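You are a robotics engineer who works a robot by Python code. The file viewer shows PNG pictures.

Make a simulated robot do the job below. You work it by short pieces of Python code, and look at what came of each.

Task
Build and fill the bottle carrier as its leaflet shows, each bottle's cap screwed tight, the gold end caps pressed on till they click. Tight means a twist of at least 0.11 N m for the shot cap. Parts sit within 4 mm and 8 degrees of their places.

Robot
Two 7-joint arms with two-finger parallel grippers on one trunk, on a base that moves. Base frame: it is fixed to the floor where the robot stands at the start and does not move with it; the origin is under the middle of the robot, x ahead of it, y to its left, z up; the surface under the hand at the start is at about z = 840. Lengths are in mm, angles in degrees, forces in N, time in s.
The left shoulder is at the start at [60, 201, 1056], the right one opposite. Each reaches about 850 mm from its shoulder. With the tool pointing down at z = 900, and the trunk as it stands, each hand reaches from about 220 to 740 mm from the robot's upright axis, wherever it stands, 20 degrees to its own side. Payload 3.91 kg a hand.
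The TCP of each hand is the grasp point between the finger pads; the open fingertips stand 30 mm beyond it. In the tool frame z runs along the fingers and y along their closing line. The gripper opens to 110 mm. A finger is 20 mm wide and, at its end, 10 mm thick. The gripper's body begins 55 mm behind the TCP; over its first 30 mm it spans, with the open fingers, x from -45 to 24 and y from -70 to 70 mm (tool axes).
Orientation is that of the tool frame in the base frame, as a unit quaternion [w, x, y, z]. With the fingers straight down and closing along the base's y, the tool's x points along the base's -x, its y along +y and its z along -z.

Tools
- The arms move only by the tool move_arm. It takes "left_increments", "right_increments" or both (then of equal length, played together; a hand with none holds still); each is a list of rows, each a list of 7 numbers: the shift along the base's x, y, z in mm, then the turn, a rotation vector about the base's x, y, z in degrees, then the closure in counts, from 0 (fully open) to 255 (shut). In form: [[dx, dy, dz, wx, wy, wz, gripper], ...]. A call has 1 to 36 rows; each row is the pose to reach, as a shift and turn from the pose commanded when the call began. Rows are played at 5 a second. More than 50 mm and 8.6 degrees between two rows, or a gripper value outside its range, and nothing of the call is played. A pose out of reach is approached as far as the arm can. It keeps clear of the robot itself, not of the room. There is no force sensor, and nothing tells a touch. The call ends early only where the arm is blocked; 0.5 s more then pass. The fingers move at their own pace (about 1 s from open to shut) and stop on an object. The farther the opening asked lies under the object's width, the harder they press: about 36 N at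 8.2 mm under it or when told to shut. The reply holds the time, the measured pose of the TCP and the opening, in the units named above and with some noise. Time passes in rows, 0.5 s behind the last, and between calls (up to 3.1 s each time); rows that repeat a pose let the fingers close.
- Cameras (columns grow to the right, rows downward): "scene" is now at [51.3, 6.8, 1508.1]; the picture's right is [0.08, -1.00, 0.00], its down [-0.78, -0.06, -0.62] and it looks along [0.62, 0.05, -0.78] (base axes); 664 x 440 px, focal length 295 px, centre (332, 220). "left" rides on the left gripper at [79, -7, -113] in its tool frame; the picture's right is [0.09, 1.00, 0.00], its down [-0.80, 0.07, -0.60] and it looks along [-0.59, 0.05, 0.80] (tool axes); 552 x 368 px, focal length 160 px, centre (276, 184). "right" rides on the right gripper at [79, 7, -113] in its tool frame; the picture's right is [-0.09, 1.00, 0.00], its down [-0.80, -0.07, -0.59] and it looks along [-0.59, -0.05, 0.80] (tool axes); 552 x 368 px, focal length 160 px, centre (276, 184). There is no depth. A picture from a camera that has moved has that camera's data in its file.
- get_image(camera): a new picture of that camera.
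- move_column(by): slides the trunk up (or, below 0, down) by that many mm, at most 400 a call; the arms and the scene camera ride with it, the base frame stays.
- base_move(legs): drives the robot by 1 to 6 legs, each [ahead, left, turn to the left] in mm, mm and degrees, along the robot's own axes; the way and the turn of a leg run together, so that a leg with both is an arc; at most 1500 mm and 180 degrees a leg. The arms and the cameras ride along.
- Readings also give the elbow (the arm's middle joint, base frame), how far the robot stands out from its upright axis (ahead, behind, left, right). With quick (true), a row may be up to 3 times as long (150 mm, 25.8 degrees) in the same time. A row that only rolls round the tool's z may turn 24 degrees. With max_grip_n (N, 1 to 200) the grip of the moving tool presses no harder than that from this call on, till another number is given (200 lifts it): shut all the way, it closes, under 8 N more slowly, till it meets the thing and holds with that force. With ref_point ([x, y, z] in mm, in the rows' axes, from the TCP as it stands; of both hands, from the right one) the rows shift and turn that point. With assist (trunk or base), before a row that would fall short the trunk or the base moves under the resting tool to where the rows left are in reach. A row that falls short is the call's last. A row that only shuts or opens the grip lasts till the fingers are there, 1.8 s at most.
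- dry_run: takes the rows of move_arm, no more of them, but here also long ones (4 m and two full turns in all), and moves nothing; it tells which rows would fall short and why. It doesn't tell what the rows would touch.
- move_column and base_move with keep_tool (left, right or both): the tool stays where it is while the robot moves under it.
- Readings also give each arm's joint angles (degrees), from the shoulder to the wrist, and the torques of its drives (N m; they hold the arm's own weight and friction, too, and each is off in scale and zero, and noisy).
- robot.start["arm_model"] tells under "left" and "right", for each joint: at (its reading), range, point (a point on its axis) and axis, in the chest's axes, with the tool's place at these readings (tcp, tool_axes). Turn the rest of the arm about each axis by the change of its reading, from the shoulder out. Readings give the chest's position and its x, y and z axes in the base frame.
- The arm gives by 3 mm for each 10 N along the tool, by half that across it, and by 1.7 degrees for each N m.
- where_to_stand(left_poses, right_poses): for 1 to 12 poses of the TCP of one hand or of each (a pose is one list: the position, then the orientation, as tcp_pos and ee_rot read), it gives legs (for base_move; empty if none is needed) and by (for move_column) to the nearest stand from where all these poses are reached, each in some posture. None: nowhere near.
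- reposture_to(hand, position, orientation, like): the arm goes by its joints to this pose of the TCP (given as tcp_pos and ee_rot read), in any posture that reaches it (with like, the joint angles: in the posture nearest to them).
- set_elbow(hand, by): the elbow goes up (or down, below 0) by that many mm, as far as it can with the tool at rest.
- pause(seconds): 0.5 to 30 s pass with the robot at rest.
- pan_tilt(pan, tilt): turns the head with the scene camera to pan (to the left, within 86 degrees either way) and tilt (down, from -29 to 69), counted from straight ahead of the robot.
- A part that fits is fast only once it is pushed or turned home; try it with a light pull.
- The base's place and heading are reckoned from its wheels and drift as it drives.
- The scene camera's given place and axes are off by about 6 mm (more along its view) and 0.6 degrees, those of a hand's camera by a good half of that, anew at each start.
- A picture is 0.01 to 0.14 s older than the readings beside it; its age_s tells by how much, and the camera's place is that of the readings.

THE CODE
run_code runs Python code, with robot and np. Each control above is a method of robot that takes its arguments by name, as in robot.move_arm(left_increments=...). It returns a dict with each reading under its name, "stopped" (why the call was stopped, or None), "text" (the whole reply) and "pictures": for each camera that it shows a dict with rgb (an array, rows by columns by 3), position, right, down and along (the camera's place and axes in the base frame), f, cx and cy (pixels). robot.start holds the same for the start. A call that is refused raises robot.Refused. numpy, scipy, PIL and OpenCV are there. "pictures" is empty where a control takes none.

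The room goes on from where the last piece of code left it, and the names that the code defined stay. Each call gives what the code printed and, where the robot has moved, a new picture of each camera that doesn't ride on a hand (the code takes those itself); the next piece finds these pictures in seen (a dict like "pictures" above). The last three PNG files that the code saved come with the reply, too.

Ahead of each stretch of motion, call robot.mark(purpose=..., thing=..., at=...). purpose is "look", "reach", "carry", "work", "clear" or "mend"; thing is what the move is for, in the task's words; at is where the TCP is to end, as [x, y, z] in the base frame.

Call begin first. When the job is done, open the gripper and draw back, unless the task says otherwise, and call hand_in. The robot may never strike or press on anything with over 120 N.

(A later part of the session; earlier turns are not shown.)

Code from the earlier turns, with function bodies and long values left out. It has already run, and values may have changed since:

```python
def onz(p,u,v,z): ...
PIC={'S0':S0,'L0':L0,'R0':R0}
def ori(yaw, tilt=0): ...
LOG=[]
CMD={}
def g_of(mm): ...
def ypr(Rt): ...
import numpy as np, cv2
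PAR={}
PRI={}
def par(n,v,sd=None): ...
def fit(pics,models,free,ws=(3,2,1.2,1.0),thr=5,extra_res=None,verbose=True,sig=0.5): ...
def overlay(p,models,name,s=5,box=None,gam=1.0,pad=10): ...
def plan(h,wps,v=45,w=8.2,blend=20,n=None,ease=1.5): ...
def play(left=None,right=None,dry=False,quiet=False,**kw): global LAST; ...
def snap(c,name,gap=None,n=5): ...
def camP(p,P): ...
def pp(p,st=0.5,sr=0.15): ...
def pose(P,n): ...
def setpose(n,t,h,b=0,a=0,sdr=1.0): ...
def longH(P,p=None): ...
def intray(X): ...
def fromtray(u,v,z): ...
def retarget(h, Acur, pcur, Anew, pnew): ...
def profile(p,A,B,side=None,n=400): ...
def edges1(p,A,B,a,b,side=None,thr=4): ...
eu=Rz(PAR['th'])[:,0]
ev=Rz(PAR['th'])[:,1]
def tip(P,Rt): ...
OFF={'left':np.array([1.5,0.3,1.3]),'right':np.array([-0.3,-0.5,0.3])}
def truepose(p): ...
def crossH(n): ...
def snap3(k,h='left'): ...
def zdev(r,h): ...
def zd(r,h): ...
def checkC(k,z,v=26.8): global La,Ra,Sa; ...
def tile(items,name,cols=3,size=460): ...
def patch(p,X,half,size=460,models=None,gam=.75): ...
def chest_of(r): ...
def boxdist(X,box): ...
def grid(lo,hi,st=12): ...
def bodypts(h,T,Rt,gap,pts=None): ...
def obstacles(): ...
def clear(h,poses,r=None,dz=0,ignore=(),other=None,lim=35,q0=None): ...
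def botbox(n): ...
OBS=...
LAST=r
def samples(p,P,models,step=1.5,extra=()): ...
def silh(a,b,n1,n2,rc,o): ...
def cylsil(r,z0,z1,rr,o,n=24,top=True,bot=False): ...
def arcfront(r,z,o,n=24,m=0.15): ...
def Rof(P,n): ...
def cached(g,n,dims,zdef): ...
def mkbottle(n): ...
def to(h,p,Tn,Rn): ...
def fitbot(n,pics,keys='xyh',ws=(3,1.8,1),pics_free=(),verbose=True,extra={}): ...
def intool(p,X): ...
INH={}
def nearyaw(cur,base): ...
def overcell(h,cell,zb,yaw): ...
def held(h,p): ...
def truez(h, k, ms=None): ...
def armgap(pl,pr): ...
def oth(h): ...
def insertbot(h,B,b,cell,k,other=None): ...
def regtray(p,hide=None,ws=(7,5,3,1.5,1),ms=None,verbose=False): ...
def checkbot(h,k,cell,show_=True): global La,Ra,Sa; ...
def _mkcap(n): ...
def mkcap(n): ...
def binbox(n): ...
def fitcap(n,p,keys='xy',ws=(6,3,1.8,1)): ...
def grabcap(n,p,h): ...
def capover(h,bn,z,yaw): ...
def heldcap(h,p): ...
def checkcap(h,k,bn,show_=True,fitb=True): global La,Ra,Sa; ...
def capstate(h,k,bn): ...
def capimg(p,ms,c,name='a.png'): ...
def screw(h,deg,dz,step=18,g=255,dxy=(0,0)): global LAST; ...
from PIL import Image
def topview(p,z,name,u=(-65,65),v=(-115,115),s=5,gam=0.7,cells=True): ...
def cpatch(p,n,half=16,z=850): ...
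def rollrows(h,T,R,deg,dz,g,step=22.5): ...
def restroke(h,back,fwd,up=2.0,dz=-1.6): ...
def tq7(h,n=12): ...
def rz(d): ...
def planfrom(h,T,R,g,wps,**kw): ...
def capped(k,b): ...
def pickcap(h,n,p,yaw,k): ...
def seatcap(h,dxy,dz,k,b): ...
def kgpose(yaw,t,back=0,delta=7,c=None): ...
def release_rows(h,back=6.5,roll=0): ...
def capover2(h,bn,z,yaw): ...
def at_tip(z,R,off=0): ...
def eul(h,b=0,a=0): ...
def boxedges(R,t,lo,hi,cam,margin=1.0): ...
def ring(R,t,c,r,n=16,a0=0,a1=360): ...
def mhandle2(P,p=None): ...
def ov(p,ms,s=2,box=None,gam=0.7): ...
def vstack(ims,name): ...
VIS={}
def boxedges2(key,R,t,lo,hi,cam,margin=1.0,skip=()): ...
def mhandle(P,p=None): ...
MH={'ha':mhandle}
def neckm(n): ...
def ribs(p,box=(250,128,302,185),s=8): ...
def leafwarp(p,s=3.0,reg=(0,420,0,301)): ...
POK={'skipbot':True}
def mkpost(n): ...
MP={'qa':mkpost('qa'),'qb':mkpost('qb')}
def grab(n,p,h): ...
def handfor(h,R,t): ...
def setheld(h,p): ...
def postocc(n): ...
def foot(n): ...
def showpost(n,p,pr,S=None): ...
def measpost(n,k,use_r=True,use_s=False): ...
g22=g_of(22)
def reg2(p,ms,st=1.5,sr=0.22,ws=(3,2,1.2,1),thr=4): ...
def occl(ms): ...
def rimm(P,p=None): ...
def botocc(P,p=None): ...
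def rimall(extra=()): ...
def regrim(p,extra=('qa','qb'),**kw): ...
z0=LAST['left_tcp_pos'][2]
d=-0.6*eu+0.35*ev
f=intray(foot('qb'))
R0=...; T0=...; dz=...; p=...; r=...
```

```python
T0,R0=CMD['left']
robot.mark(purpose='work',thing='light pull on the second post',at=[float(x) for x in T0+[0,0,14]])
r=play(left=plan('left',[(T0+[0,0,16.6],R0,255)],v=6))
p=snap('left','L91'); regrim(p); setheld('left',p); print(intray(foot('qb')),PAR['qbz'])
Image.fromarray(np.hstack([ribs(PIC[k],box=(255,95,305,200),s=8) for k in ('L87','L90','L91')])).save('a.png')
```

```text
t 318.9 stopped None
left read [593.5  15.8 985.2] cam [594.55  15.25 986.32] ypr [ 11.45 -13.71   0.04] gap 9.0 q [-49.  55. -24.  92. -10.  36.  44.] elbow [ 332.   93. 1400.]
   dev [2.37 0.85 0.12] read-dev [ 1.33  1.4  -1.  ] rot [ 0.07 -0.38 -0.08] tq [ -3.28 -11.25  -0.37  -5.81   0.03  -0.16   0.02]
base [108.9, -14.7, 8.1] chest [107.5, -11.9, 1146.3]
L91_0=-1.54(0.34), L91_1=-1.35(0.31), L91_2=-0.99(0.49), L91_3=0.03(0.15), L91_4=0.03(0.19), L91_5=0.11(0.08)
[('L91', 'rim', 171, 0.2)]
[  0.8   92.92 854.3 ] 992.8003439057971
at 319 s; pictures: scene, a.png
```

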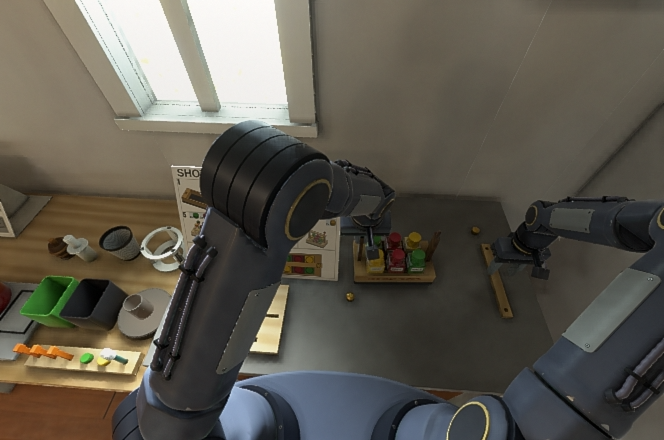

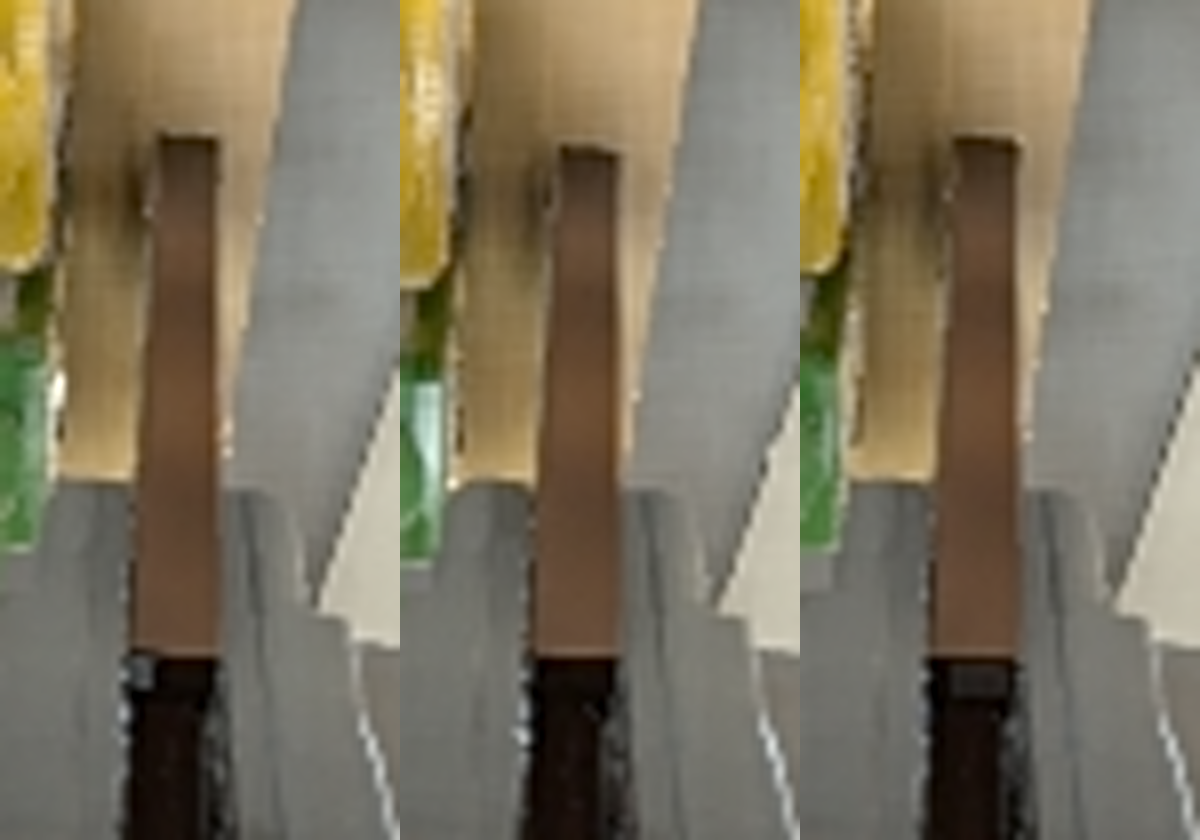

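```python
sv=dict(INH)
INH['left']=('qa',eul(0.18,13.91,179.75),np.array([-4.12,-0.6,-8.89]))
qb_save={k:PAR['qb'+k] for k in 'xyzhba'}
for k in ('L77','L78','L79','L80'):
    x=PIC[k]; setheld('left',x); regrim(x,extra=('qa',)); setheld('left',x); print(k,np.round(intray(foot('qa')),2),round(PAR['qaz'],2),round(PAR['qaa'],2),round(PAR['qab'],2))
INH.update(sv)
for k in 'xy': PRI['qa'+k]=(PAR['qa'+k],2)
PRI['qaz']=(990,3); PRI['qab']=(0,1); PRI['qaa']=(0,1)
POK['qaL']=44
S81=PIC['S81']; regrim(S81,extra=('qa',),st=1.0,sr=0.05,ws=(2,1.2,1))
pics=[PIC[k] for k in ('L83','L84','L85','L88','L89','S81','S83')]
X0=np.array(fromtray(0,-93,852.))
def anchor(n,v):
    def f(P):
        R=eul(P[n+'h'],P[n+'b'],P[n+'a']); t=np.array([P[n+'x'],P[n+'y'],P[n+'z']])
        m=t+R@np.array([0,0,-120.]); c=np.array(fromtray(0,v,0.))
        return np.array([(m[0]-c[0])/0.4,(m[1]-c[1])/0.4])
    return f
fit(pics,{'qa':MP['qa']},['qax','qay','qaz','qab','qaa'],ws=(3,2,1.2,1),thr=3,extra_res=anchor('qa',-93))
X=np.array([PAR['qax'],PAR['qay'],PAR['qaz']]); print(intray(X))
tile([patch(x,X,45 if x['cam']!='scene' else 18,models={'qa':MP['qa']},gam=0.6) for x in (pics[0],pics[2],pics[3],pics[5],pics[6])],'a.png')
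```

```text
L77_0=-1.36(0.45), L77_1=-0.64(0.34), L77_2=0.23(0.57), L77_3=-0.07(0.16), L77_4=-0.04(0.19), L77_5=0.20(0.08)
[('L77', 'rim', 178, 0.2)]
L77 [ -0.13 -93.14 882.41] 1020.91 -0.24 0.17
L78_0=-1.21(0.38), L78_1=0.07(0.25), L78_2=0.97(0.54), L78_3=-0.10(0.16), L78_4=-0.04(0.20), L78_5=0.23(0.08)
[('L78', 'rim', 167, 0.19)]
L78 [ -0.12 -93.29 852.62] 991.12 -0.32 0.2
L79_0=-1.32(0.39), L79_1=0.00(0.26), L79_2=0.78(0.59), L79_3=-0.08(0.17), L79_4=-0.02(0.20), L79_5=0.16(0.08)
[('L79', 'rim', 164, 0.21)]
L79 [ -0.13 -93.49 852.42] 990.92 -0.33 0.29
L80_0=-1.20(0.38), L80_1=-0.00(0.25), L80_2=0.76(0.54), L80_3=-0.09(0.16), L80_4=-0.03(0.20), L80_5=0.21(0.08)
[('L80', 'rim', 170, 0.2)]
L80 [ -0.06 -93.4  852.65] 991.15 -0.31 0.22
S81_0=0.34(0.68), S81_1=-0.58(0.61), S81_2=-0.60(0.86), S81_3=-0.01(0.04), S81_4=0.00(0.04), S81_5=-0.01(0.05)
[('S81', 'rim', 148, 0.2)]
qax=628.69(0.23), qay=-168.44(0.25), qaz=989.66(0.21), qab=-0.22(0.13), qaa=0.31(0.20)
[('L83', 'qa', 130, 0.22), ('L84', 'qa', 135, 0.35), ('L85', 'qa', 140, 0.18), ('L88', 'qa', 136, 0.25), ('L89', 'qa', 140, 0.18), ('S81', 'qa', 29, 0.31), ('S83', 'qa', 31, 0.2)]
[ -0.44 -92.44 989.66]
at 319 s; pictures: a.png
```

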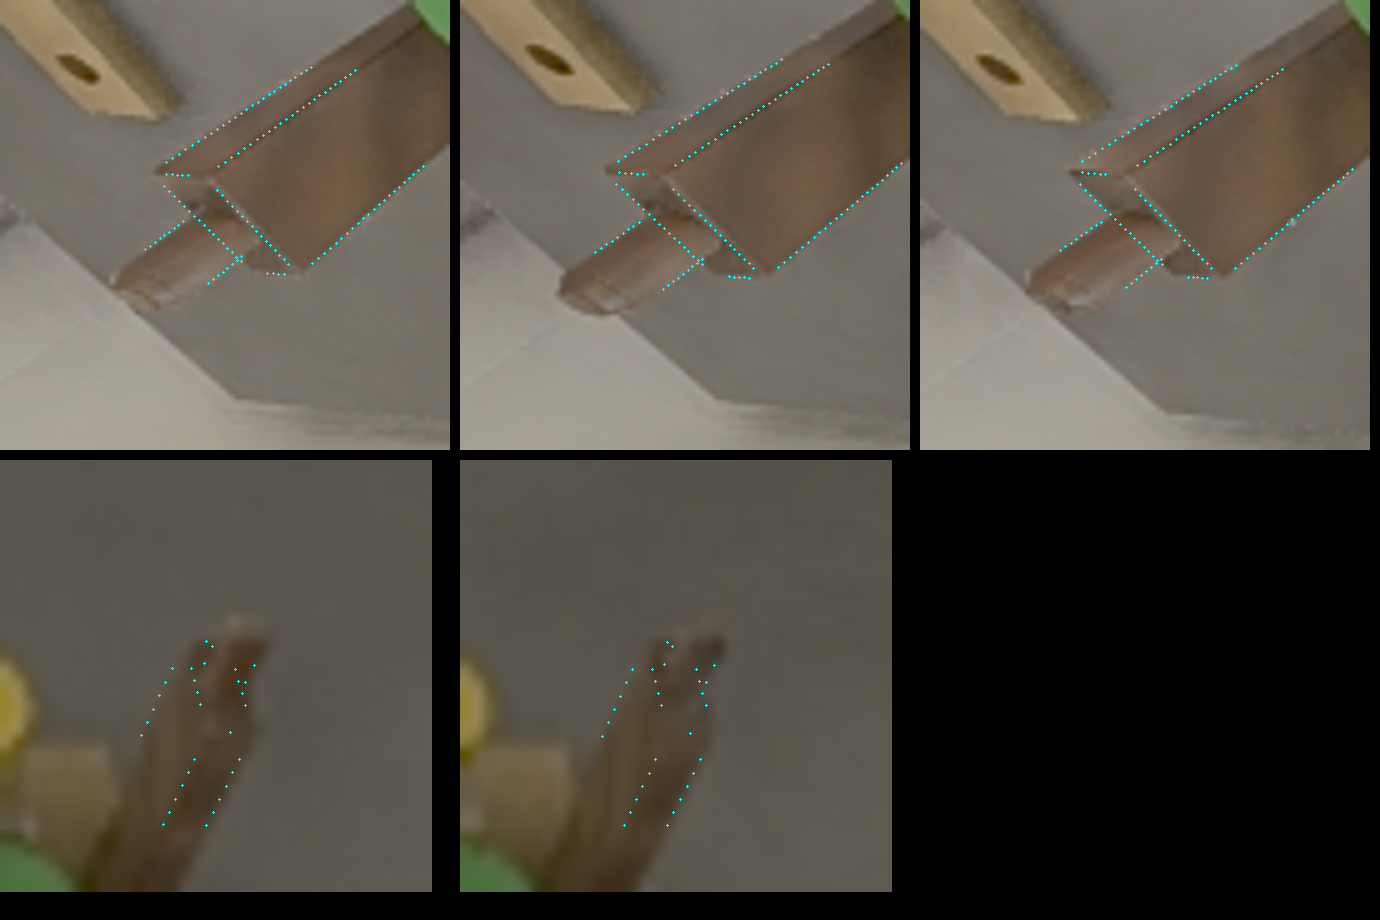

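```python
for e in LOG[-22:]:
    print(e['time_s'],e['left_tcp_pos'],e['left_joint torques'],e['chest position'] if 'chest position' in e else '')
print('cmd at lift end: z =',982.98-2.8+56)
print([k for k in LOG[-1].keys()])
```

```text
273.3 [585.4, -82.4, 966.5] [-4.83, -12.08, 3.19, -5.83, -0.03, -0.66, -0.26] [108.4, -12.6, 1145.1]
278.9 [315.5, 326.6, 1041.7] [-1.65, -4.77, 1.27, -5.54, 0.19, 0.04, 0.07] [106.4, -11.7, 1145.2]
281.6 [315.9, 329.3, 974.7] [-2.05, -6.33, 0.72, -2.78, 0.2, 0.04, 0.0] [106.6, -11.5, 1145.2]
286.8 [629.1, -171.2, 1025.1] [-3.36, -14.39, -0.57, -8.02, -0.1, -0.27, 0.0] [108.0, -14.1, 1145.7]
287.8 [626.3, -167.5, 1017.0] [-3.66, -14.73, -0.65, -8.16, -0.15, -0.34, 0.08] [108.0, -14.1, 1145.7]
288.4 [628.2, -167.0, 1018.1] [-3.33, -14.08, -0.37, -8.59, -0.09, -0.27, 0.03] [108.0, -14.1, 1145.7]
289.5 [628.0, -168.2, 1011.3] [-3.64, -14.18, -0.19, -8.64, 0.06, -0.43, 0.0] [108.0, -14.0, 1145.7]
290.8 [627.1, -169.9, 988.5] [-4.04, -14.15, 0.42, -8.42, 0.35, -1.13, 0.12] [107.9, -13.7, 1145.7]
292.1 [628.0, -168.4, 981.0] [-3.74, -11.26, 0.25, -5.05, 0.35, -0.96, 0.12] [106.3, -13.7, 1145.9]
293.0 [627.9, -168.6, 980.9] [-2.61, -7.22, 1.05, -2.28, 0.69, -1.06, 0.16] [106.8, -13.1, 1147.0]
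294.1 [628.0, -168.5, 981.1] [-4.42, -15.3, 0.19, -8.65, 0.13, -0.66, 0.07] [108.2, -14.6, 1146.1]
299.4 [330.0, 230.7, 1041.5] [-1.28, -3.47, 1.38, -5.14, 0.14, 0.0, 0.04] [107.4, -11.9, 1146.7]
302.3 [329.4, 228.4, 975.7] [-1.96, -4.63, 0.87, -2.4, 0.07, -0.22, 0.01] [107.5, -11.9, 1146.7]
306.4 [590.4, 14.5, 1020.3] [-3.73, -10.73, -0.65, -6.6, -0.13, -0.43, 0.09] [108.7, -13.2, 1145.9]
307.3 [593.4, 13.1, 1019.9] [-3.09, -10.85, -0.28, -7.74, -0.02, -0.45, 0.0] [108.7, -13.2, 1145.9]
308.5 [594.6, 13.3, 1014.1] [-3.48, -11.08, -0.78, -7.99, -0.17, -0.66, 0.03] [108.6, -13.2, 1145.9]
309.9 [594.6, 13.5, 989.4] [-3.28, -11.09, -1.08, -7.35, -0.2, -0.93, 0.06] [108.4, -13.3, 1145.9]
311.3 [595.0, 14.1, 984.5] [-1.45, -3.76, 0.23, -0.66, 0.31, -1.01, 0.1] [105.5, -13.1, 1146.8]
312.5 [593.8, 14.1, 987.3] [-4.1, -11.47, -0.84, -6.91, -0.15, -0.54, 0.07] [108.2, -13.4, 1146.2]
314.1 [595.2, 14.3, 1019.6] [-3.59, -10.68, -0.32, -7.46, -0.01, -0.21, 0.03] [108.2, -13.3, 1146.4]
317.5 [595.0, 14.3, 984.0] [-0.16, -2.32, 0.07, 2.63, 0.42, 0.02, 0.04] [105.9, -14.0, 1146.4]
318.9 [593.5, 15.8, 985.2] [-3.28, -11.25, -0.37, -5.81, 0.03, -0.16, 0.02] [107.5, -11.9, 1146.3]
cmd at lift end: z = 1036.18
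['stopped', 'text', 'time_s', 'left_tcp_pos', 'left_ee_rot', 'left_finger_gap', 'left_joint angles', 'left_joint torques', 'left_elbow', 'right_tcp_pos', 'right_ee_rot', 'right_finger_gap', 'right_joint angles', 'right_joint torques', 'right_elbow', "left joints allow a turn about the tool's z of", 'trunk travel left (down, up)', 'robot x, y, heading', 'stands out', 'chest position', 'chest axes', 'head pan, tilt']
at 319 s; pictures: none, as the robot has not moved
```

```python
pr=snap('right','R92')
res={}
for k in ('R77','R80','R92'):
    x=PIC[k]
    regrim(x,extra=('qa',),st=3.0,sr=0.2,ws=(5,3,2,1.2,1))
POK['qaL']=104
for k in ('R80','R92'):
    x=PIC[k]
    PAR['qax'],PAR['qay']=fromtray(0,-93,0)[:2]; PAR['qaz']=990.5; PAR['qaa']=PAR['qab']=0
    for kk in 'xy': PRI['qa'+kk]=(PAR['qa'+kk],3)
    VIS.pop(('qa',k),None)
    fit([x],{'qa':MP['qa']},['qax','qay','qab','qaa'],ws=(3,2,1.2,1),thr=2.5,extra_res=anchor('qa',-93))
    print(k,intray(np.array([PAR['qax'],PAR['qay'],PAR['qaz']])))
a=ribs(PIC['R80'],box=(440,140,552,260),s=6); b=ribs(PIC['R92'],box=(440,140,552,260),s=6)
d=np.clip(128+4*(a.astype(float)-b.astype(float)*a.mean()/b.mean()),0,255).astype(np.uint8)
Image.fromarray(np.hstack([a,b])).save('a.png'); Image.fromarray(d).save('b.png')
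```

```text
R77_0=-0.26(0.60), R77_1=-2.05(0.66), R77_2=0.11(0.86), R77_3=0.13(0.16), R77_4=-0.04(0.12), R77_5=0.04(0.16)
[('R77', 'rim', 82, 0.11)]
R80_0=-0.17(0.57), R80_1=-2.15(0.64), R80_2=0.09(0.84), R80_3=0.14(0.16), R80_4=-0.00(0.12), R80_5=0.06(0.16)
[('R80', 'rim', 83, 0.11)]
R92_0=0.30(0.59), R92_1=-2.56(0.64), R92_2=-0.40(0.85), R92_3=0.13(0.16), R92_4=0.02(0.12), R92_5=0.01(0.16)
[('R92', 'rim', 82, 0.1)]
qax=628.98(0.65), qay=-171.37(1.46), qab=0.21(0.46), qaa=-1.08(0.64)
[('R80', 'qa', 60, 0.38)]
R80 [ -0.74 -95.37 990.5 ]
qax=628.27(0.64), qay=-170.94(1.43), qab=0.39(0.46), qaa=-0.88(0.63)
[('R92', 'qa', 61, 0.33)]
R92 [ -1.36 -94.81 990.5 ]
at 319 s; pictures: a.png, b.png
```

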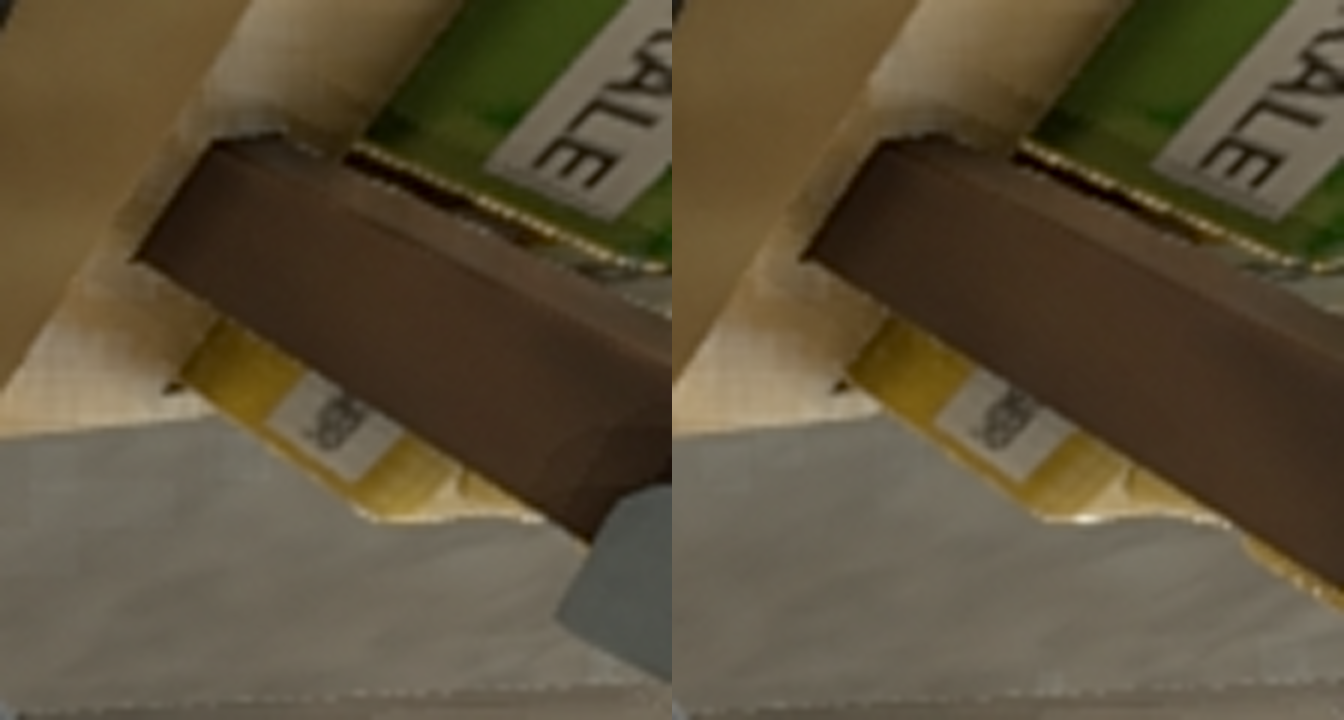

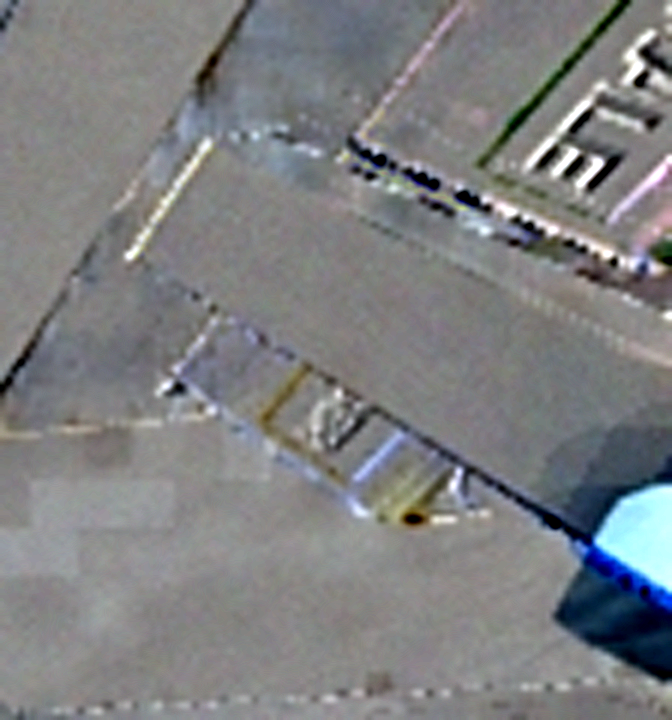

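```python
PAR['qax'],PAR['qay']=fromtray(0,-93,0)[:2]; PAR['qaz']=990.4; PAR['qaa']=PAR['qab']=0
for k,v in qb_save.items(): PAR['qb'+k]=v
o1=np.array([492.,18,848]); o2=np.array([780.,-320,848])
its=[patch(PIC[k],o1,22,gam=0.7) for k in ('L69','L63','L91','R47')]+[patch(PIC[k],o2,30,gam=0.7) for k in ('R51','R52')]
tile(its,'a.png')
for k in ('L69','L63','L91','R47','R51'): print(k,PIC[k]['position'])
```

```text
L69 [398.5  83.1 985.5]
L63 [ 378.1   30.7 1014.1]
L91 [ 494.2  -12.3 1077.3]
R47 [ 430.8 -212.5 1012.9]
R51 [ 703.3 -139.3 1012.6]
at 319 s; pictures: a.png
```

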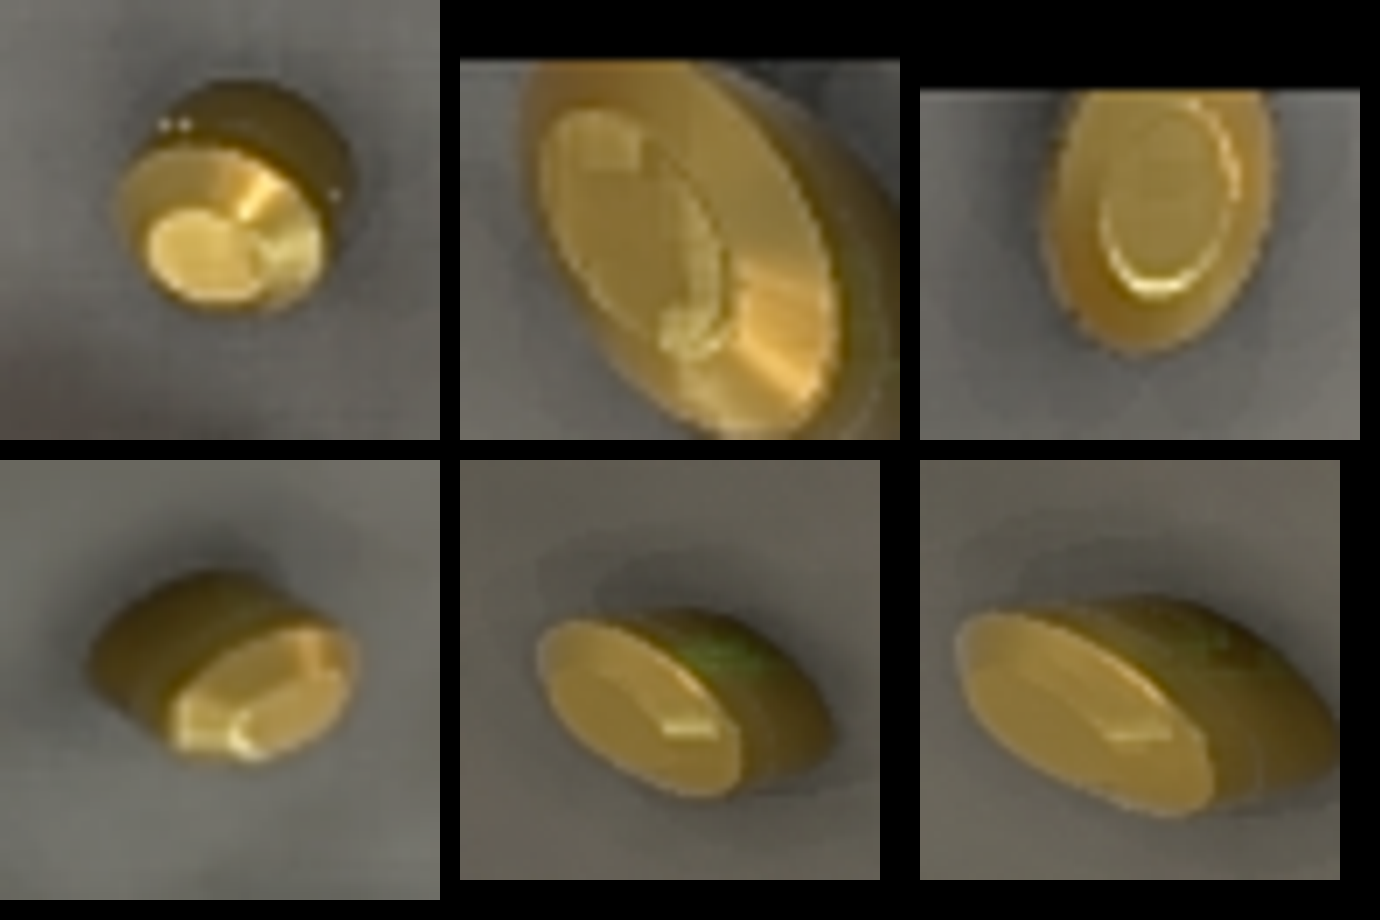

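```python
def mkgold(n):
    def f(P,p=None):
        R=eul(0,P[n+'b'],P[n+'a']); t=np.array([P[n+'x'],P[n+'y'],P[n+'z']])  # origin: centre of the bottom
        key=(n,p['name'])
        if key not in VIS:
            c=R.T@(np.array(p['position'],float)-t); d=np.hypot(c[0],c[1])
            VIS[key]=(np.degrees(np.arctan2(c[1],c[0])),np.degrees(np.arccos(min(1,PAR['gr']/max(d,PAR['gr']+0.1)))),np.degrees(np.arctan2(c[2],d)))
        a,w,el=VIS[key]; r=P['gr']
        s=ring(R,t,(0,0,P['gh']),r,16,a-180,a+180) if el>38 else ring(R,t,(0,0,P['gh']),r,12,a-115,a+115)
        s+=ring(R,t,(0,0,P['gh']+P['gc']),P['gr2'],10,a-180,a+180)
        if w>20:
            if not GOK.get(n+'nobot'): s+=ring(R,t,(0,0,0),r,8,a-w+8,a+w-8)
            for sg in (-1,1):
                e=r*np.array([np.cos(np.radians(a+sg*w)),np.sin(np.radians(a+sg*w)),0])
                s.append([t+R@(e+[0,0,2]),t+R@(e+[0,0,P['gh']-1])])
        return np.array(s),[]
    f.perpic=True
    return f
GOK={}
for k,v,sd in [('gr',11,2),('gh',13,3),('gc',3.5,2),('gr2',6.3,2)]: par(k,v,sd)
for n,o in (('oa',(492.5,18.5)),('ob',(780,-320))):
    for k,v,sd in [('x',o[0],8),('y',o[1],8),('z',840.5,0.6),('b',0,1),('a',0,1)]: par(n+k,v,sd)
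MO={'oa':mkgold('oa'),'ob':mkgold('ob')}
pa=[PIC[k] for k in ('L69','L68','R47','R48','L74','L71','R54','S83')]
for x in (PIC['L74'],PIC['L71'],PIC['R54']): regrim(x,extra=('qa',) if x['name']=='L74' else ())
fr=['oax','oay','gr','gh','gc','gr2']
for x in pa[:4]: fr+=pp(x,1.0,0.15)
fit(pa,{'oa':MO['oa']},fr,ws=(4,2.5,1.5,1),thr=4,verbose=False)
print({k:round(PAR[k],2) for k in fr[:6]})
tile([patch(x,np.array([PAR['oax'],PAR['oay'],848]),20,gam=0.7,models={'oa':MO['oa']},size=340) for x in pa],'a.png',cols=4,size=340)
```

```text
L74_0=-1.25(0.48), L74_1=-1.10(0.38), L74_2=-0.29(0.60), L74_3=-0.11(0.17), L74_4=-0.01(0.19), L74_5=0.16(0.08)
[('L74', 'rim', 175, 0.2)]
L71_0=1.14(0.37), L71_1=0.30(0.38), L71_2=-0.08(0.26), L71_3=-0.14(0.16), L71_4=-0.09(0.18), L71_5=0.12(0.06)
[('L71', 'rim', 164, 0.1)]
R54_0=0.86(0.37), R54_1=-0.23(0.45), R54_2=0.20(0.27), R54_3=-0.21(0.18), R54_4=-0.15(0.19), R54_5=-0.10(0.09)
[('R54', 'rim', 124, 0.16)]
{'oax': 491.04, 'oay': 17.28, 'gr': 10.46, 'gh': 12.68, 'gc': 4.46, 'gr2': 6.11}
at 319 s; pictures: a.png
```

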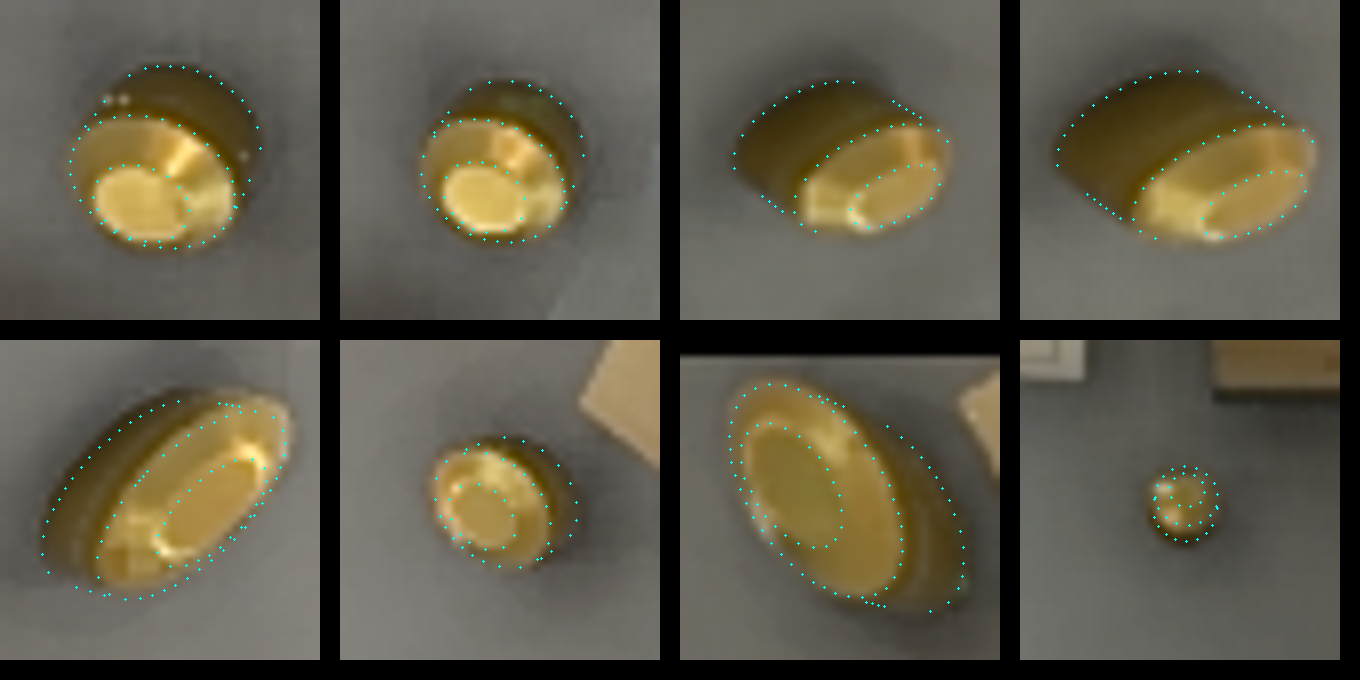

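```python
pr=snap('right','R93')
for k in pp(pr): PAR[k]=0
sv_={k:PAR[k] for k in ('hax','hay','haz','hah')}
PAR['haz']=850.8
fit([pr],MH,['hax','hay','hah'],ws=(4,2.5,1.5,1),thr=4)
print(intool(pr,np.array([PAR['hax'],PAR['hay'],PAR['haz']])),ypr(truepose(pr)[0]))
vstack([ov(pr,MH,s=5,box=(220,0,330,205))],'a.png')
pb=[PIC[k] for k in ('R51','R52','R45','R46','R53','L74','S83')]
PAR['obx'],PAR['oby']=onz(camP(PIC['R45'],PAR),500,52.5,853.5)[:2]; print(PAR['obx'],PAR['oby'])
for k in 'xy': PRI['ob'+k]=(PAR['ob'+k],8)
fit(pb,{'ob':MO['ob']},['obx','oby'],ws=(5,3,1.5,1),thr=4)
tile([patch(x,np.array([PAR['obx'],PAR['oby'],848]),24,gam=0.7,models={'ob':MO['ob']},size=340) for x in pb],'b.png',cols=4,size=340)
```

```text
hax=629.48(0.06), hay=-362.14(0.08), hah=8.80(0.07)
[('R93', 'ha', 113, 0.1)]
[ 1.6   0.72 54.34] [ 8.29 -0.1   0.01]
785.940478502537 -321.38635278100315
obx=784.14(0.06), oby=-320.89(0.07)
[('R51', 'ob', 95, 0.35), ('R52', 'ob', 104, 0.34), ('R45', 'ob', 47, 0.48), ('R46', 'ob', 51, 0.42), ('L74', 'ob', 36, 0.33), ('S83', 'ob', 30, 0.54)]
at 319 s; pictures: a.png, b.png
```

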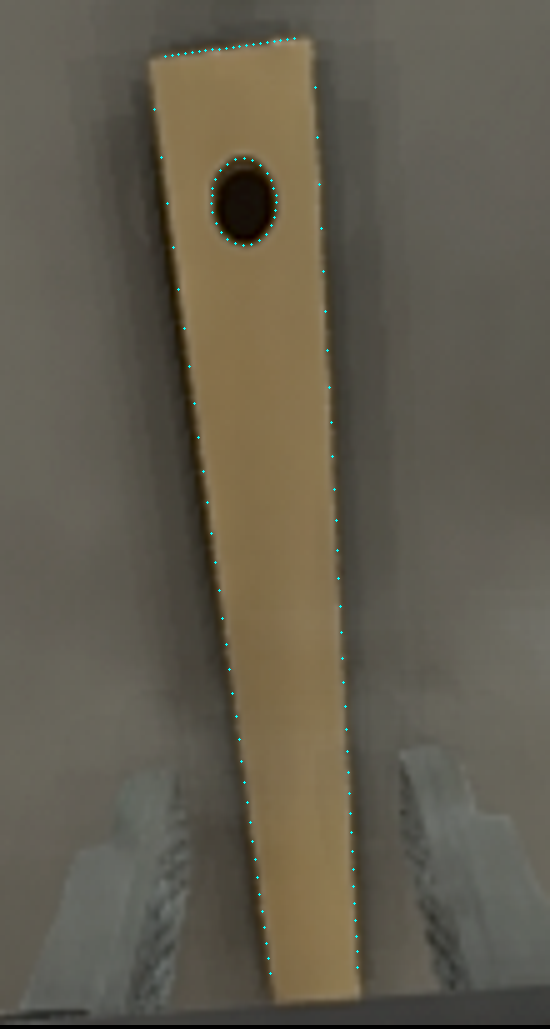

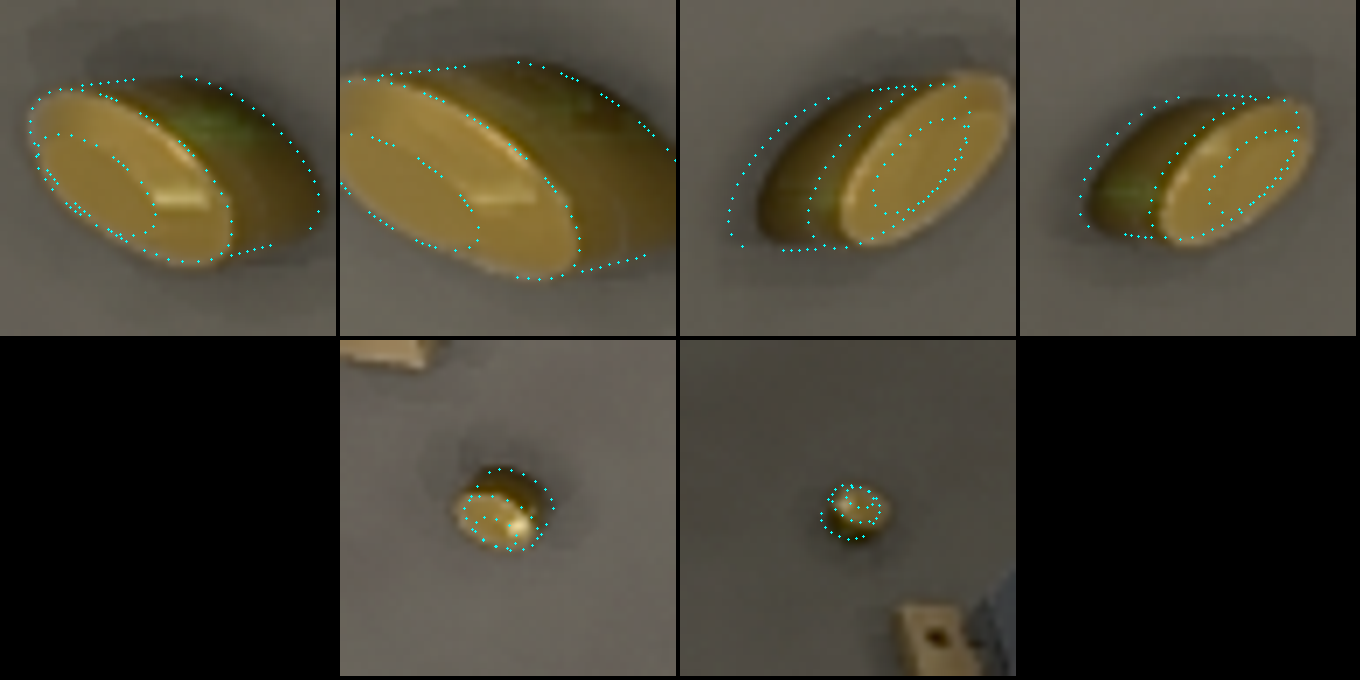

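```python
T0,R0=CMD['left']
robot.mark(purpose='work',thing='push the second post back down',at=[float(x) for x in T0+[0,0,-2.5]])
T1=T0+[0,0,-3.2]
r=play(left=[(T0+[0,0,-3],R0,255),(T0+[0,0,-6],R0,255),(T1,R0,255)],quiet=True)
robot.mark(purpose='clear',thing='second post',at=[float(x) for x in T1+[0,0,72]])
P0=[(T1,R0,g22)]+[(T1+np.array([0,0,z])-eu*b,R0,g_of(gp)) for z,b,gp in ((10,0,22),(32,0,24),(56,3,30),(68,14,34))]
r=play(left=P0)
INH.pop('left',None); POK['qbL']=104; POK['qaL']=44
OBS['qb']=(eul(11.72),np.array(fromtray(0,93,0.)),(-12,-5,840),(12,5,1013))
p=snap('left','L94'); S=snap('scene','S94')
for n,v in (('qa',-93),('qb',93)):
    PAR[n+'x'],PAR[n+'y']=fromtray(0,v,0)[:2]; PAR[n+'z']=990.4; PAR[n+'a']=PAR[n+'b']=0; PAR[n+'h']=191.72
    for k in 'xy': PRI[n+k]=(PAR[n+k],3)
    PRI[n+'z']=(990.4,1.5); PRI[n+'a']=(0,1); PRI[n+'b']=(0,1)
regrim(p); regrim(S,st=1.0,sr=0.05,ws=(2,1.2,1))
for n,v in (('qa',-93),('qb',93)):
    fit([p,S],{n:MP[n]},[n+k for k in 'xyzba'],ws=(3,2,1.2,1),thr=3,extra_res=anchor(n,v))
    print(n,intray(np.array([PAR[n+k] for k in 'xyz'])))
overlay(p,dict(MP,rim=rimall(('qa','qb'))),'a.png',s=4,box=(60,30,360,210),gam=0.7)
```

```text
t 321.6 stopped None
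left read [ 581.3   12.8 1053.7] cam [ 579.31   11.84 1053.54] ypr [ 11.47 -13.57  -0.17] gap 33.9 q [-53.  47. -24.  92. -10.  45.  44.] elbow [ 302.  113. 1432.]
   dev [0.84 0.28 2.54] read-dev [2.83 1.24 2.7 ] rot [-0.16 -0.29 -0.11] tq [ -3.19 -10.1   -0.42  -6.97  -0.08  -0.19   0.07]
base [108.9, -14.7, 8.1] chest [107.0, -11.9, 1146.4]
L94_0=-0.15(0.53), L94_1=-0.52(0.53), L94_2=-1.27(0.57), L94_3=-0.01(0.16), L94_4=-0.04(0.19), L94_5=0.17(0.08)
[('L94', 'rim', 173, 0.17)]
S94_0=0.24(0.69), S94_1=-0.20(0.64), S94_2=-0.36(0.88), S94_3=-0.00(0.04), S94_4=0.00(0.04), S94_5=-0.01(0.05)
[('S94', 'rim', 111, 0.11)]
qax=628.83(0.45), qay=-168.76(0.44), qaz=989.65(0.51), qab=0.07(0.24), qaa=0.14(0.30)
[('L94', 'qa', 97, 0.19), ('S94', 'qa', 31, 0.12)]
qa [ -0.36 -92.78 989.65]
qbx=591.44(0.89), qby=13.64(0.25), qbz=990.75(1.17), qbb=-0.04(0.46), qba=-0.04(0.13)
[('L94', 'qb', 108, 0.14)]
qb [  0.09  93.4  990.75]
at 322 s; pictures: scene, a.png
```

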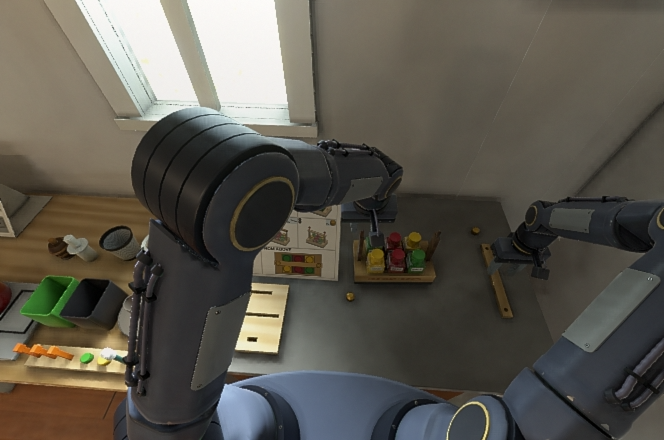

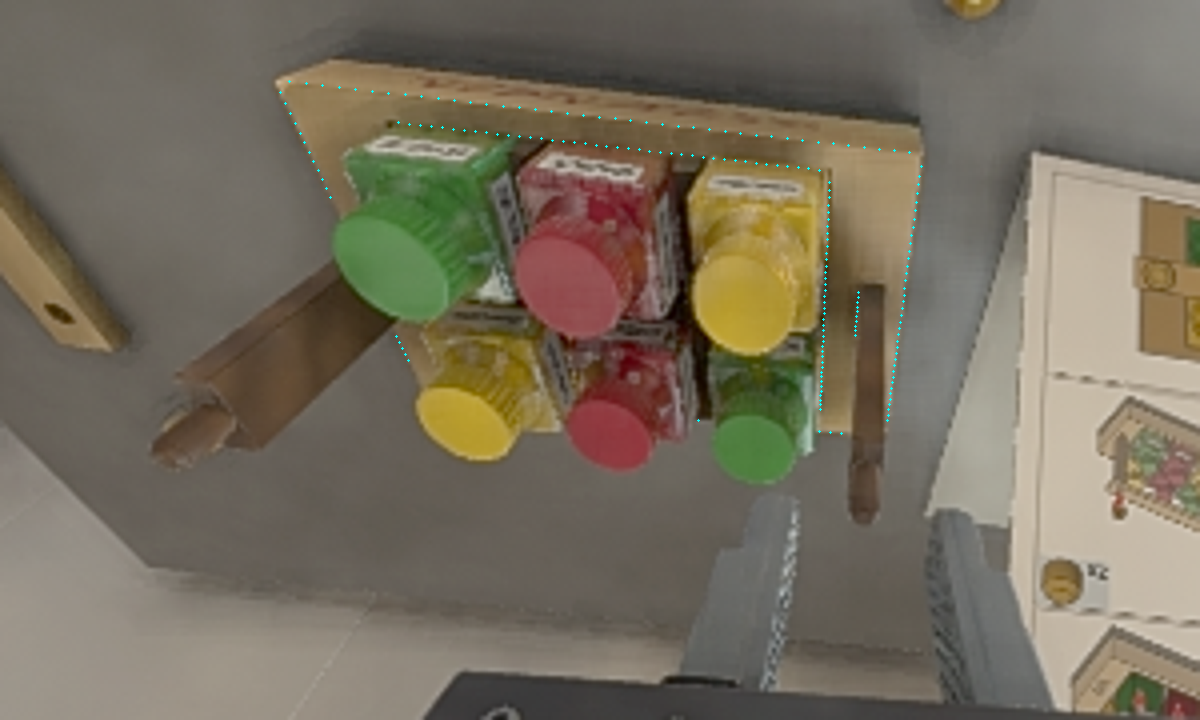

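```python
def goldpose(n,yaw,t,zc=842.3):
    R=ori(yaw,t); d=R[:,2]; hd=np.r_[d[:2],0]; hd=hd/(np.linalg.norm(hd)+1e-9)
    Pt=np.array([PAR[n+'x'],PAR[n+'y'],zc+10*np.sin(np.radians(t))])+hd*(1.5 if t>1 else 0)
    return tip(Pt,R),R
Tgo,Rgo=goldpose('oa',11.72,14); g34=g_of(34)
Tho=Tgo-Rgo[:,2]*8+[0,0,24]
PL=plan('left',[(np.array([530,10,1035.]),Rgo,g34),(np.array([484,15,950.]),Rgo,g34),(Tho-OFF['left'],Rgo,g34)],v=34,blend=25)
clear('left',PL+[(Tgo,Rgo,g34)],other='right',lim=45)
Tn=np.array([PAR['hax'],PAR['hay'],872.6]); Tc,Rc=to('right',pr,Tn,ori(8.6)); print(Tc,ypr(Rc))
PR=plan('right',[(Tc,Rc,g_of(36))],v=12,n=len(PL))
print(len(PL),len(PR))
robot.mark(purpose='reach',thing='handle bar (right hand); left hand to a gold end cap',at=[float(x) for x in Tn])
r=play(left=PL,right=PR,quiet=True)
r=play(right=[(Tc,Rc,255)],max_grip_n=200)
pr=snap('right','R95'); pl=snap('left','L95')
regrim(pr,st=2.0,sr=0.15,ws=(5,3,2,1.2,1))
for k in ('hax','hay','hah'): PRI[k]=(PAR[k],5)
PRI['haz']=(850.8,1.5)
fit([pr],MH,['hax','hay','hah'],ws=(4,2.5,1.5,1),thr=4)
grab('ha',pr,'right')
fit([pl],{'oa':MO['oa']},['oax','oay'],ws=(4,2.5,1.5,1),thr=4)
print(intool(pl,np.array([PAR['oax'],PAR['oay'],847])))
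vstack([ov(pr,MH,s=4,box=(200,0,552,205)),patch(pl,np.array([PAR['oax'],PAR['oay'],848]),30,gam=0.7,models={'oa':MO['oa']})],'a.png')
```

```text
left 9 rows; ik err 0.0 min elbow 94.0 J7 45.0 56.0 end [-57.  66. -25. 112. -10.   9.  56.] {'body-by2': (32, 8), 'body-by2n': (32, 8), 'fing-leaf': (37, 8), 'fing-table': (2, 8), 'fing-by2': (41, 4), 'fing-by2n': (35, 3), 'fing-qb': (12, 0)}
[ 629.12 -364.11  871.96] [ 8.51  0.1  -0.01]
8 8
t 324.5 stopped None
right read [ 629.  -365.   871.9] cam [ 628.38 -364.2   873.7 ] ypr [ 8.24 -0.14 -0.09] gap 22.9 q [ 30.  46.   1.  88. -30.  38.  -7.] elbow [ 434. -365. 1324.]
   dev [-0.74 -0.09  1.74] read-dev [-0.12 -0.89 -0.06] rot [-0.05 -0.25 -0.27] tq [ -4.68 -22.92   1.18  -4.2    0.01   0.17   0.06]
base [108.9, -14.7, 8.1] chest [107.1, -12.0, 1146.4]
R95_0=-0.41(0.92), R95_1=-2.37(1.19), R95_2=-0.89(0.83), R95_3=0.08(0.13), R95_4=-0.02(0.10), R95_5=0.03(0.13)
[('R95', 'rim', 58, 0.1)]
hax=629.88(0.08), hay=-366.67(0.15), hah=7.86(0.13)
[('R95', 'ha', 81, 0.49)]
in hand [-1.82 -0.37 22.02] [-179.59   -0.17 -179.98]
oax=490.14(0.15), oay=17.92(0.15)
[('L95', 'oa', 57, 0.22)]
[ 6.42  0.67 58.72]
at 325 s; pictures: scene, a.png
```

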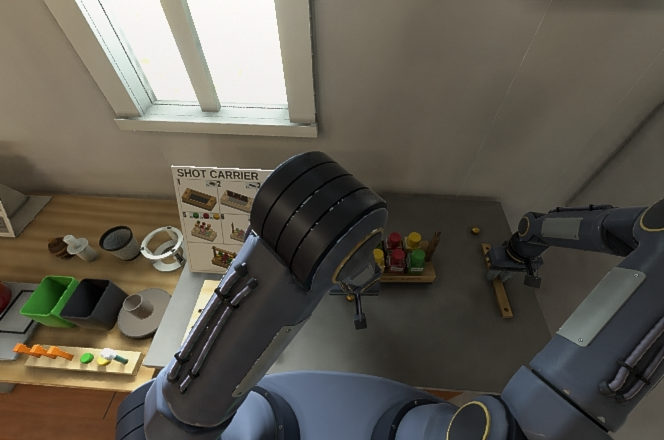

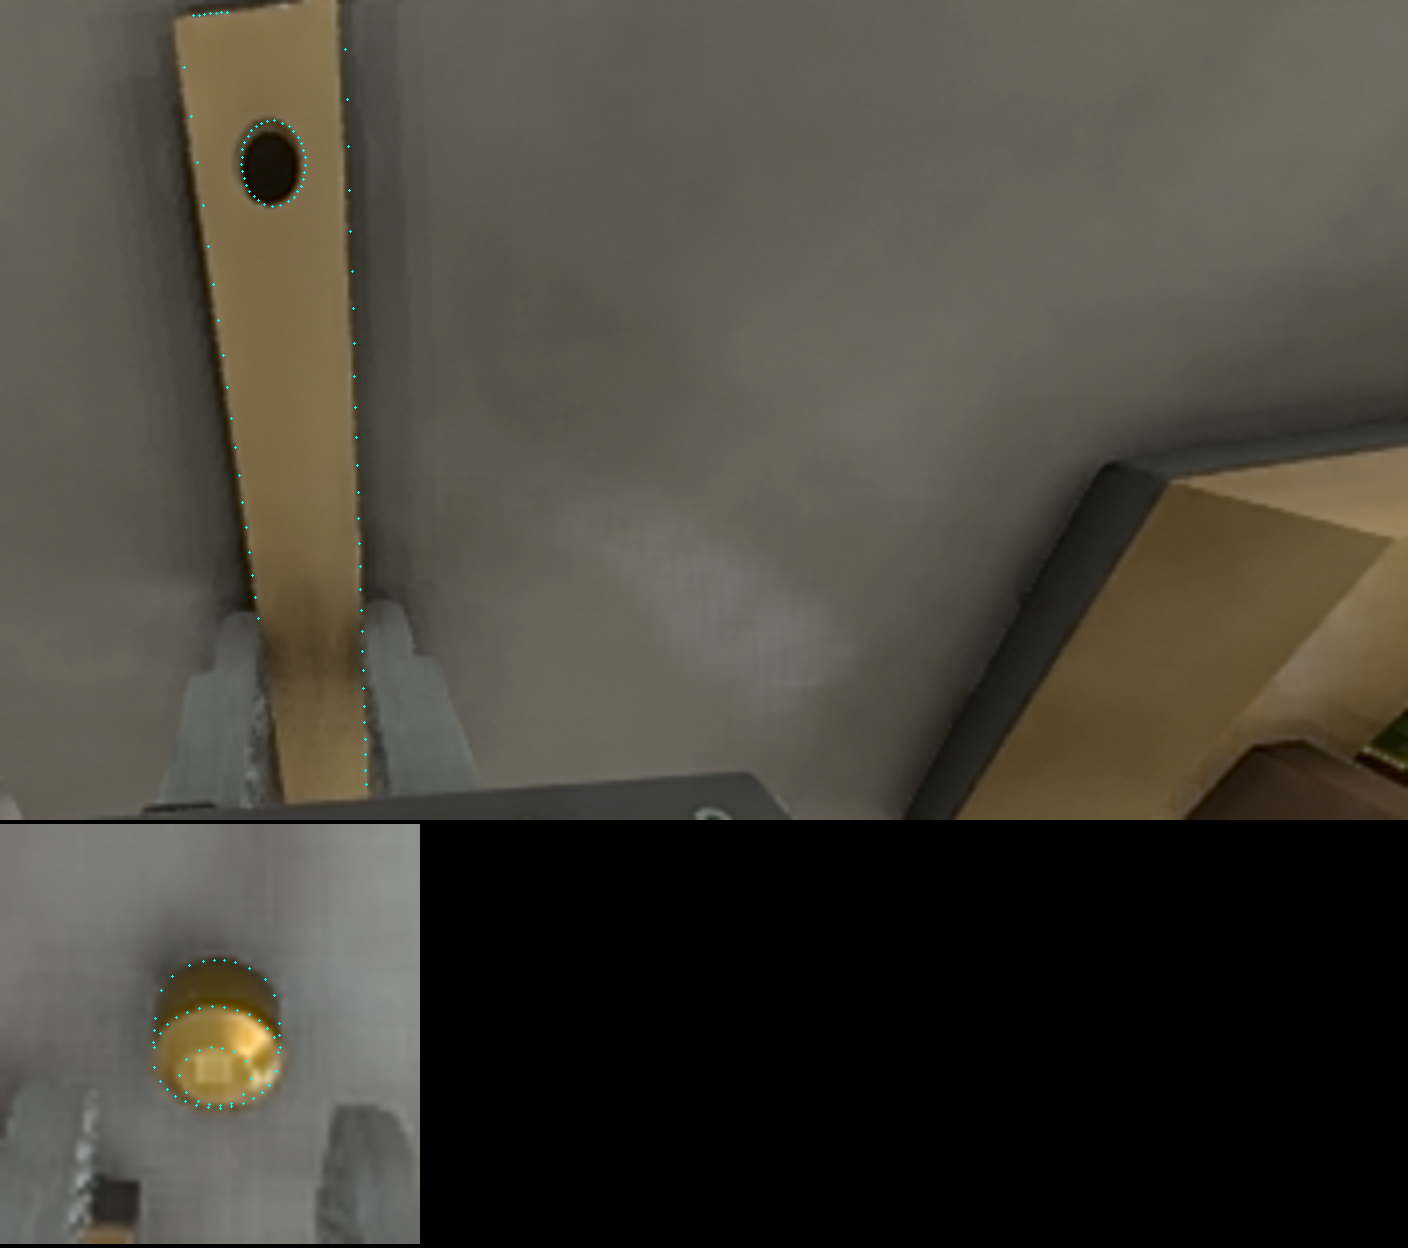

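```python
Rt_,Tt_=truepose(pr); c=Tt_+Rt_@np.array([-1.8,0,22]); PAR['hax'],PAR['hay'],PAR['haz']=c; PAR['hah']=ypr(Rt_)[0]+0.1
for k in ('hax','hay','haz','hah'): PRI[k]=(PAR[k],2)
fit([pr],MH,['hax','hay','hah','haz'],ws=(1.5,1.2,1),thr=4)
grab('ha',pr,'right')
vstack([ov(pr,MH,s=6,box=(235,0,320,205))],'a.png')
HT=10.8
Th,Rh=handfor('right',eul(101.72),np.array(fromtray(0,0,1012+5+HT))); print(Th,ypr(Rh))
T0,R0=CMD['right']
wps=[(T0+[0,0,25],R0,255),(np.array([628,-335,1010.]),ori(35),255),(np.array([620,-230,1064.]),ori(72),255),(Th+[2,-14,9],ori(100),255),(Th-OFF['right'],Rh,255)]
P=plan('right',wps,v=36,w=8.2,blend=25)
n_,Rin,tin=INH['right']
for x in P:
    pts=np.array([[a,b,-HT] for a in np.linspace(-110,110,45) for b in (-12,12)])
    W=(pts@Rin.T+tin)@x[1].T+x[0]
    dmin=min(np.min(np.hypot(np.maximum(0,np.hypot(W[:,0]-c_[0],W[:,1]-c_[1])-12),np.maximum(0,W[:,2]-1012))) for c_ in (fromtray(0,93,0),fromtray(0,-93,0)))
    print(np.round(x[0],1),round(ypr(x[1])[0],1),'gap to posts',round(dmin,1))
q=clear('right',P,other='left',lim=60)
```

```text
hax=629.55(0.11), hay=-366.50(0.13), hah=8.49(0.09), haz=850.29(0.56)
[('R95', 'ha', 85, 0.2)]
in hand [-1.51 -0.15 22.53] [ 179.78   -0.17 -179.98]
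[ 610.49  -79.42 1050.32] [101.5   -0.17  -0.02]
[ 629.1 -364.1  883.2] 8.5 gap to posts 169.1
[ 628.9 -359.6  913.7] 12.6 gap to posts 162.1
[ 628.6 -351.4  946.4] 20.1 gap to posts 147.1
[ 628.3 -343.   979. ] 27.7 gap to posts 129.5
[ 627.6 -331.2 1006.3] 35.4 gap to posts 107.2
[ 626.3 -312.1 1021.8] 43.1 gap to posts 78.4
[ 624.6 -290.3 1033. ] 50.7 gap to posts 49.0
[ 622.9 -268.6 1044.2] 58.4 gap to posts 22.7
[ 621.3 -246.6 1055.2] 66.1 gap to posts 9.7
[ 619.5 -219.9 1062.5] 73.8 gap to posts 17.0
[ 617.6 -186.5 1062.5] 80.9 gap to posts 17.1
[ 615.8 -152.9 1061.4] 87.8 gap to posts 16.0
[ 613.9 -119.3 1060.2] 94.7 gap to posts 15.0
[ 612.   -88.9 1055.7] 100.4 gap to posts 10.2
[ 611.   -79.4 1049.8] 101.5 gap to posts 4.5
right 15 rows; ik err 0.0 min elbow 88.0 J7 -56.0 -8.0 end [  6.  38.  27.  93. -40.  65. -55.] {'fing-table': (13, 0), 'fing-qa': (18, 11)}
at 325 s; pictures: a.png
```

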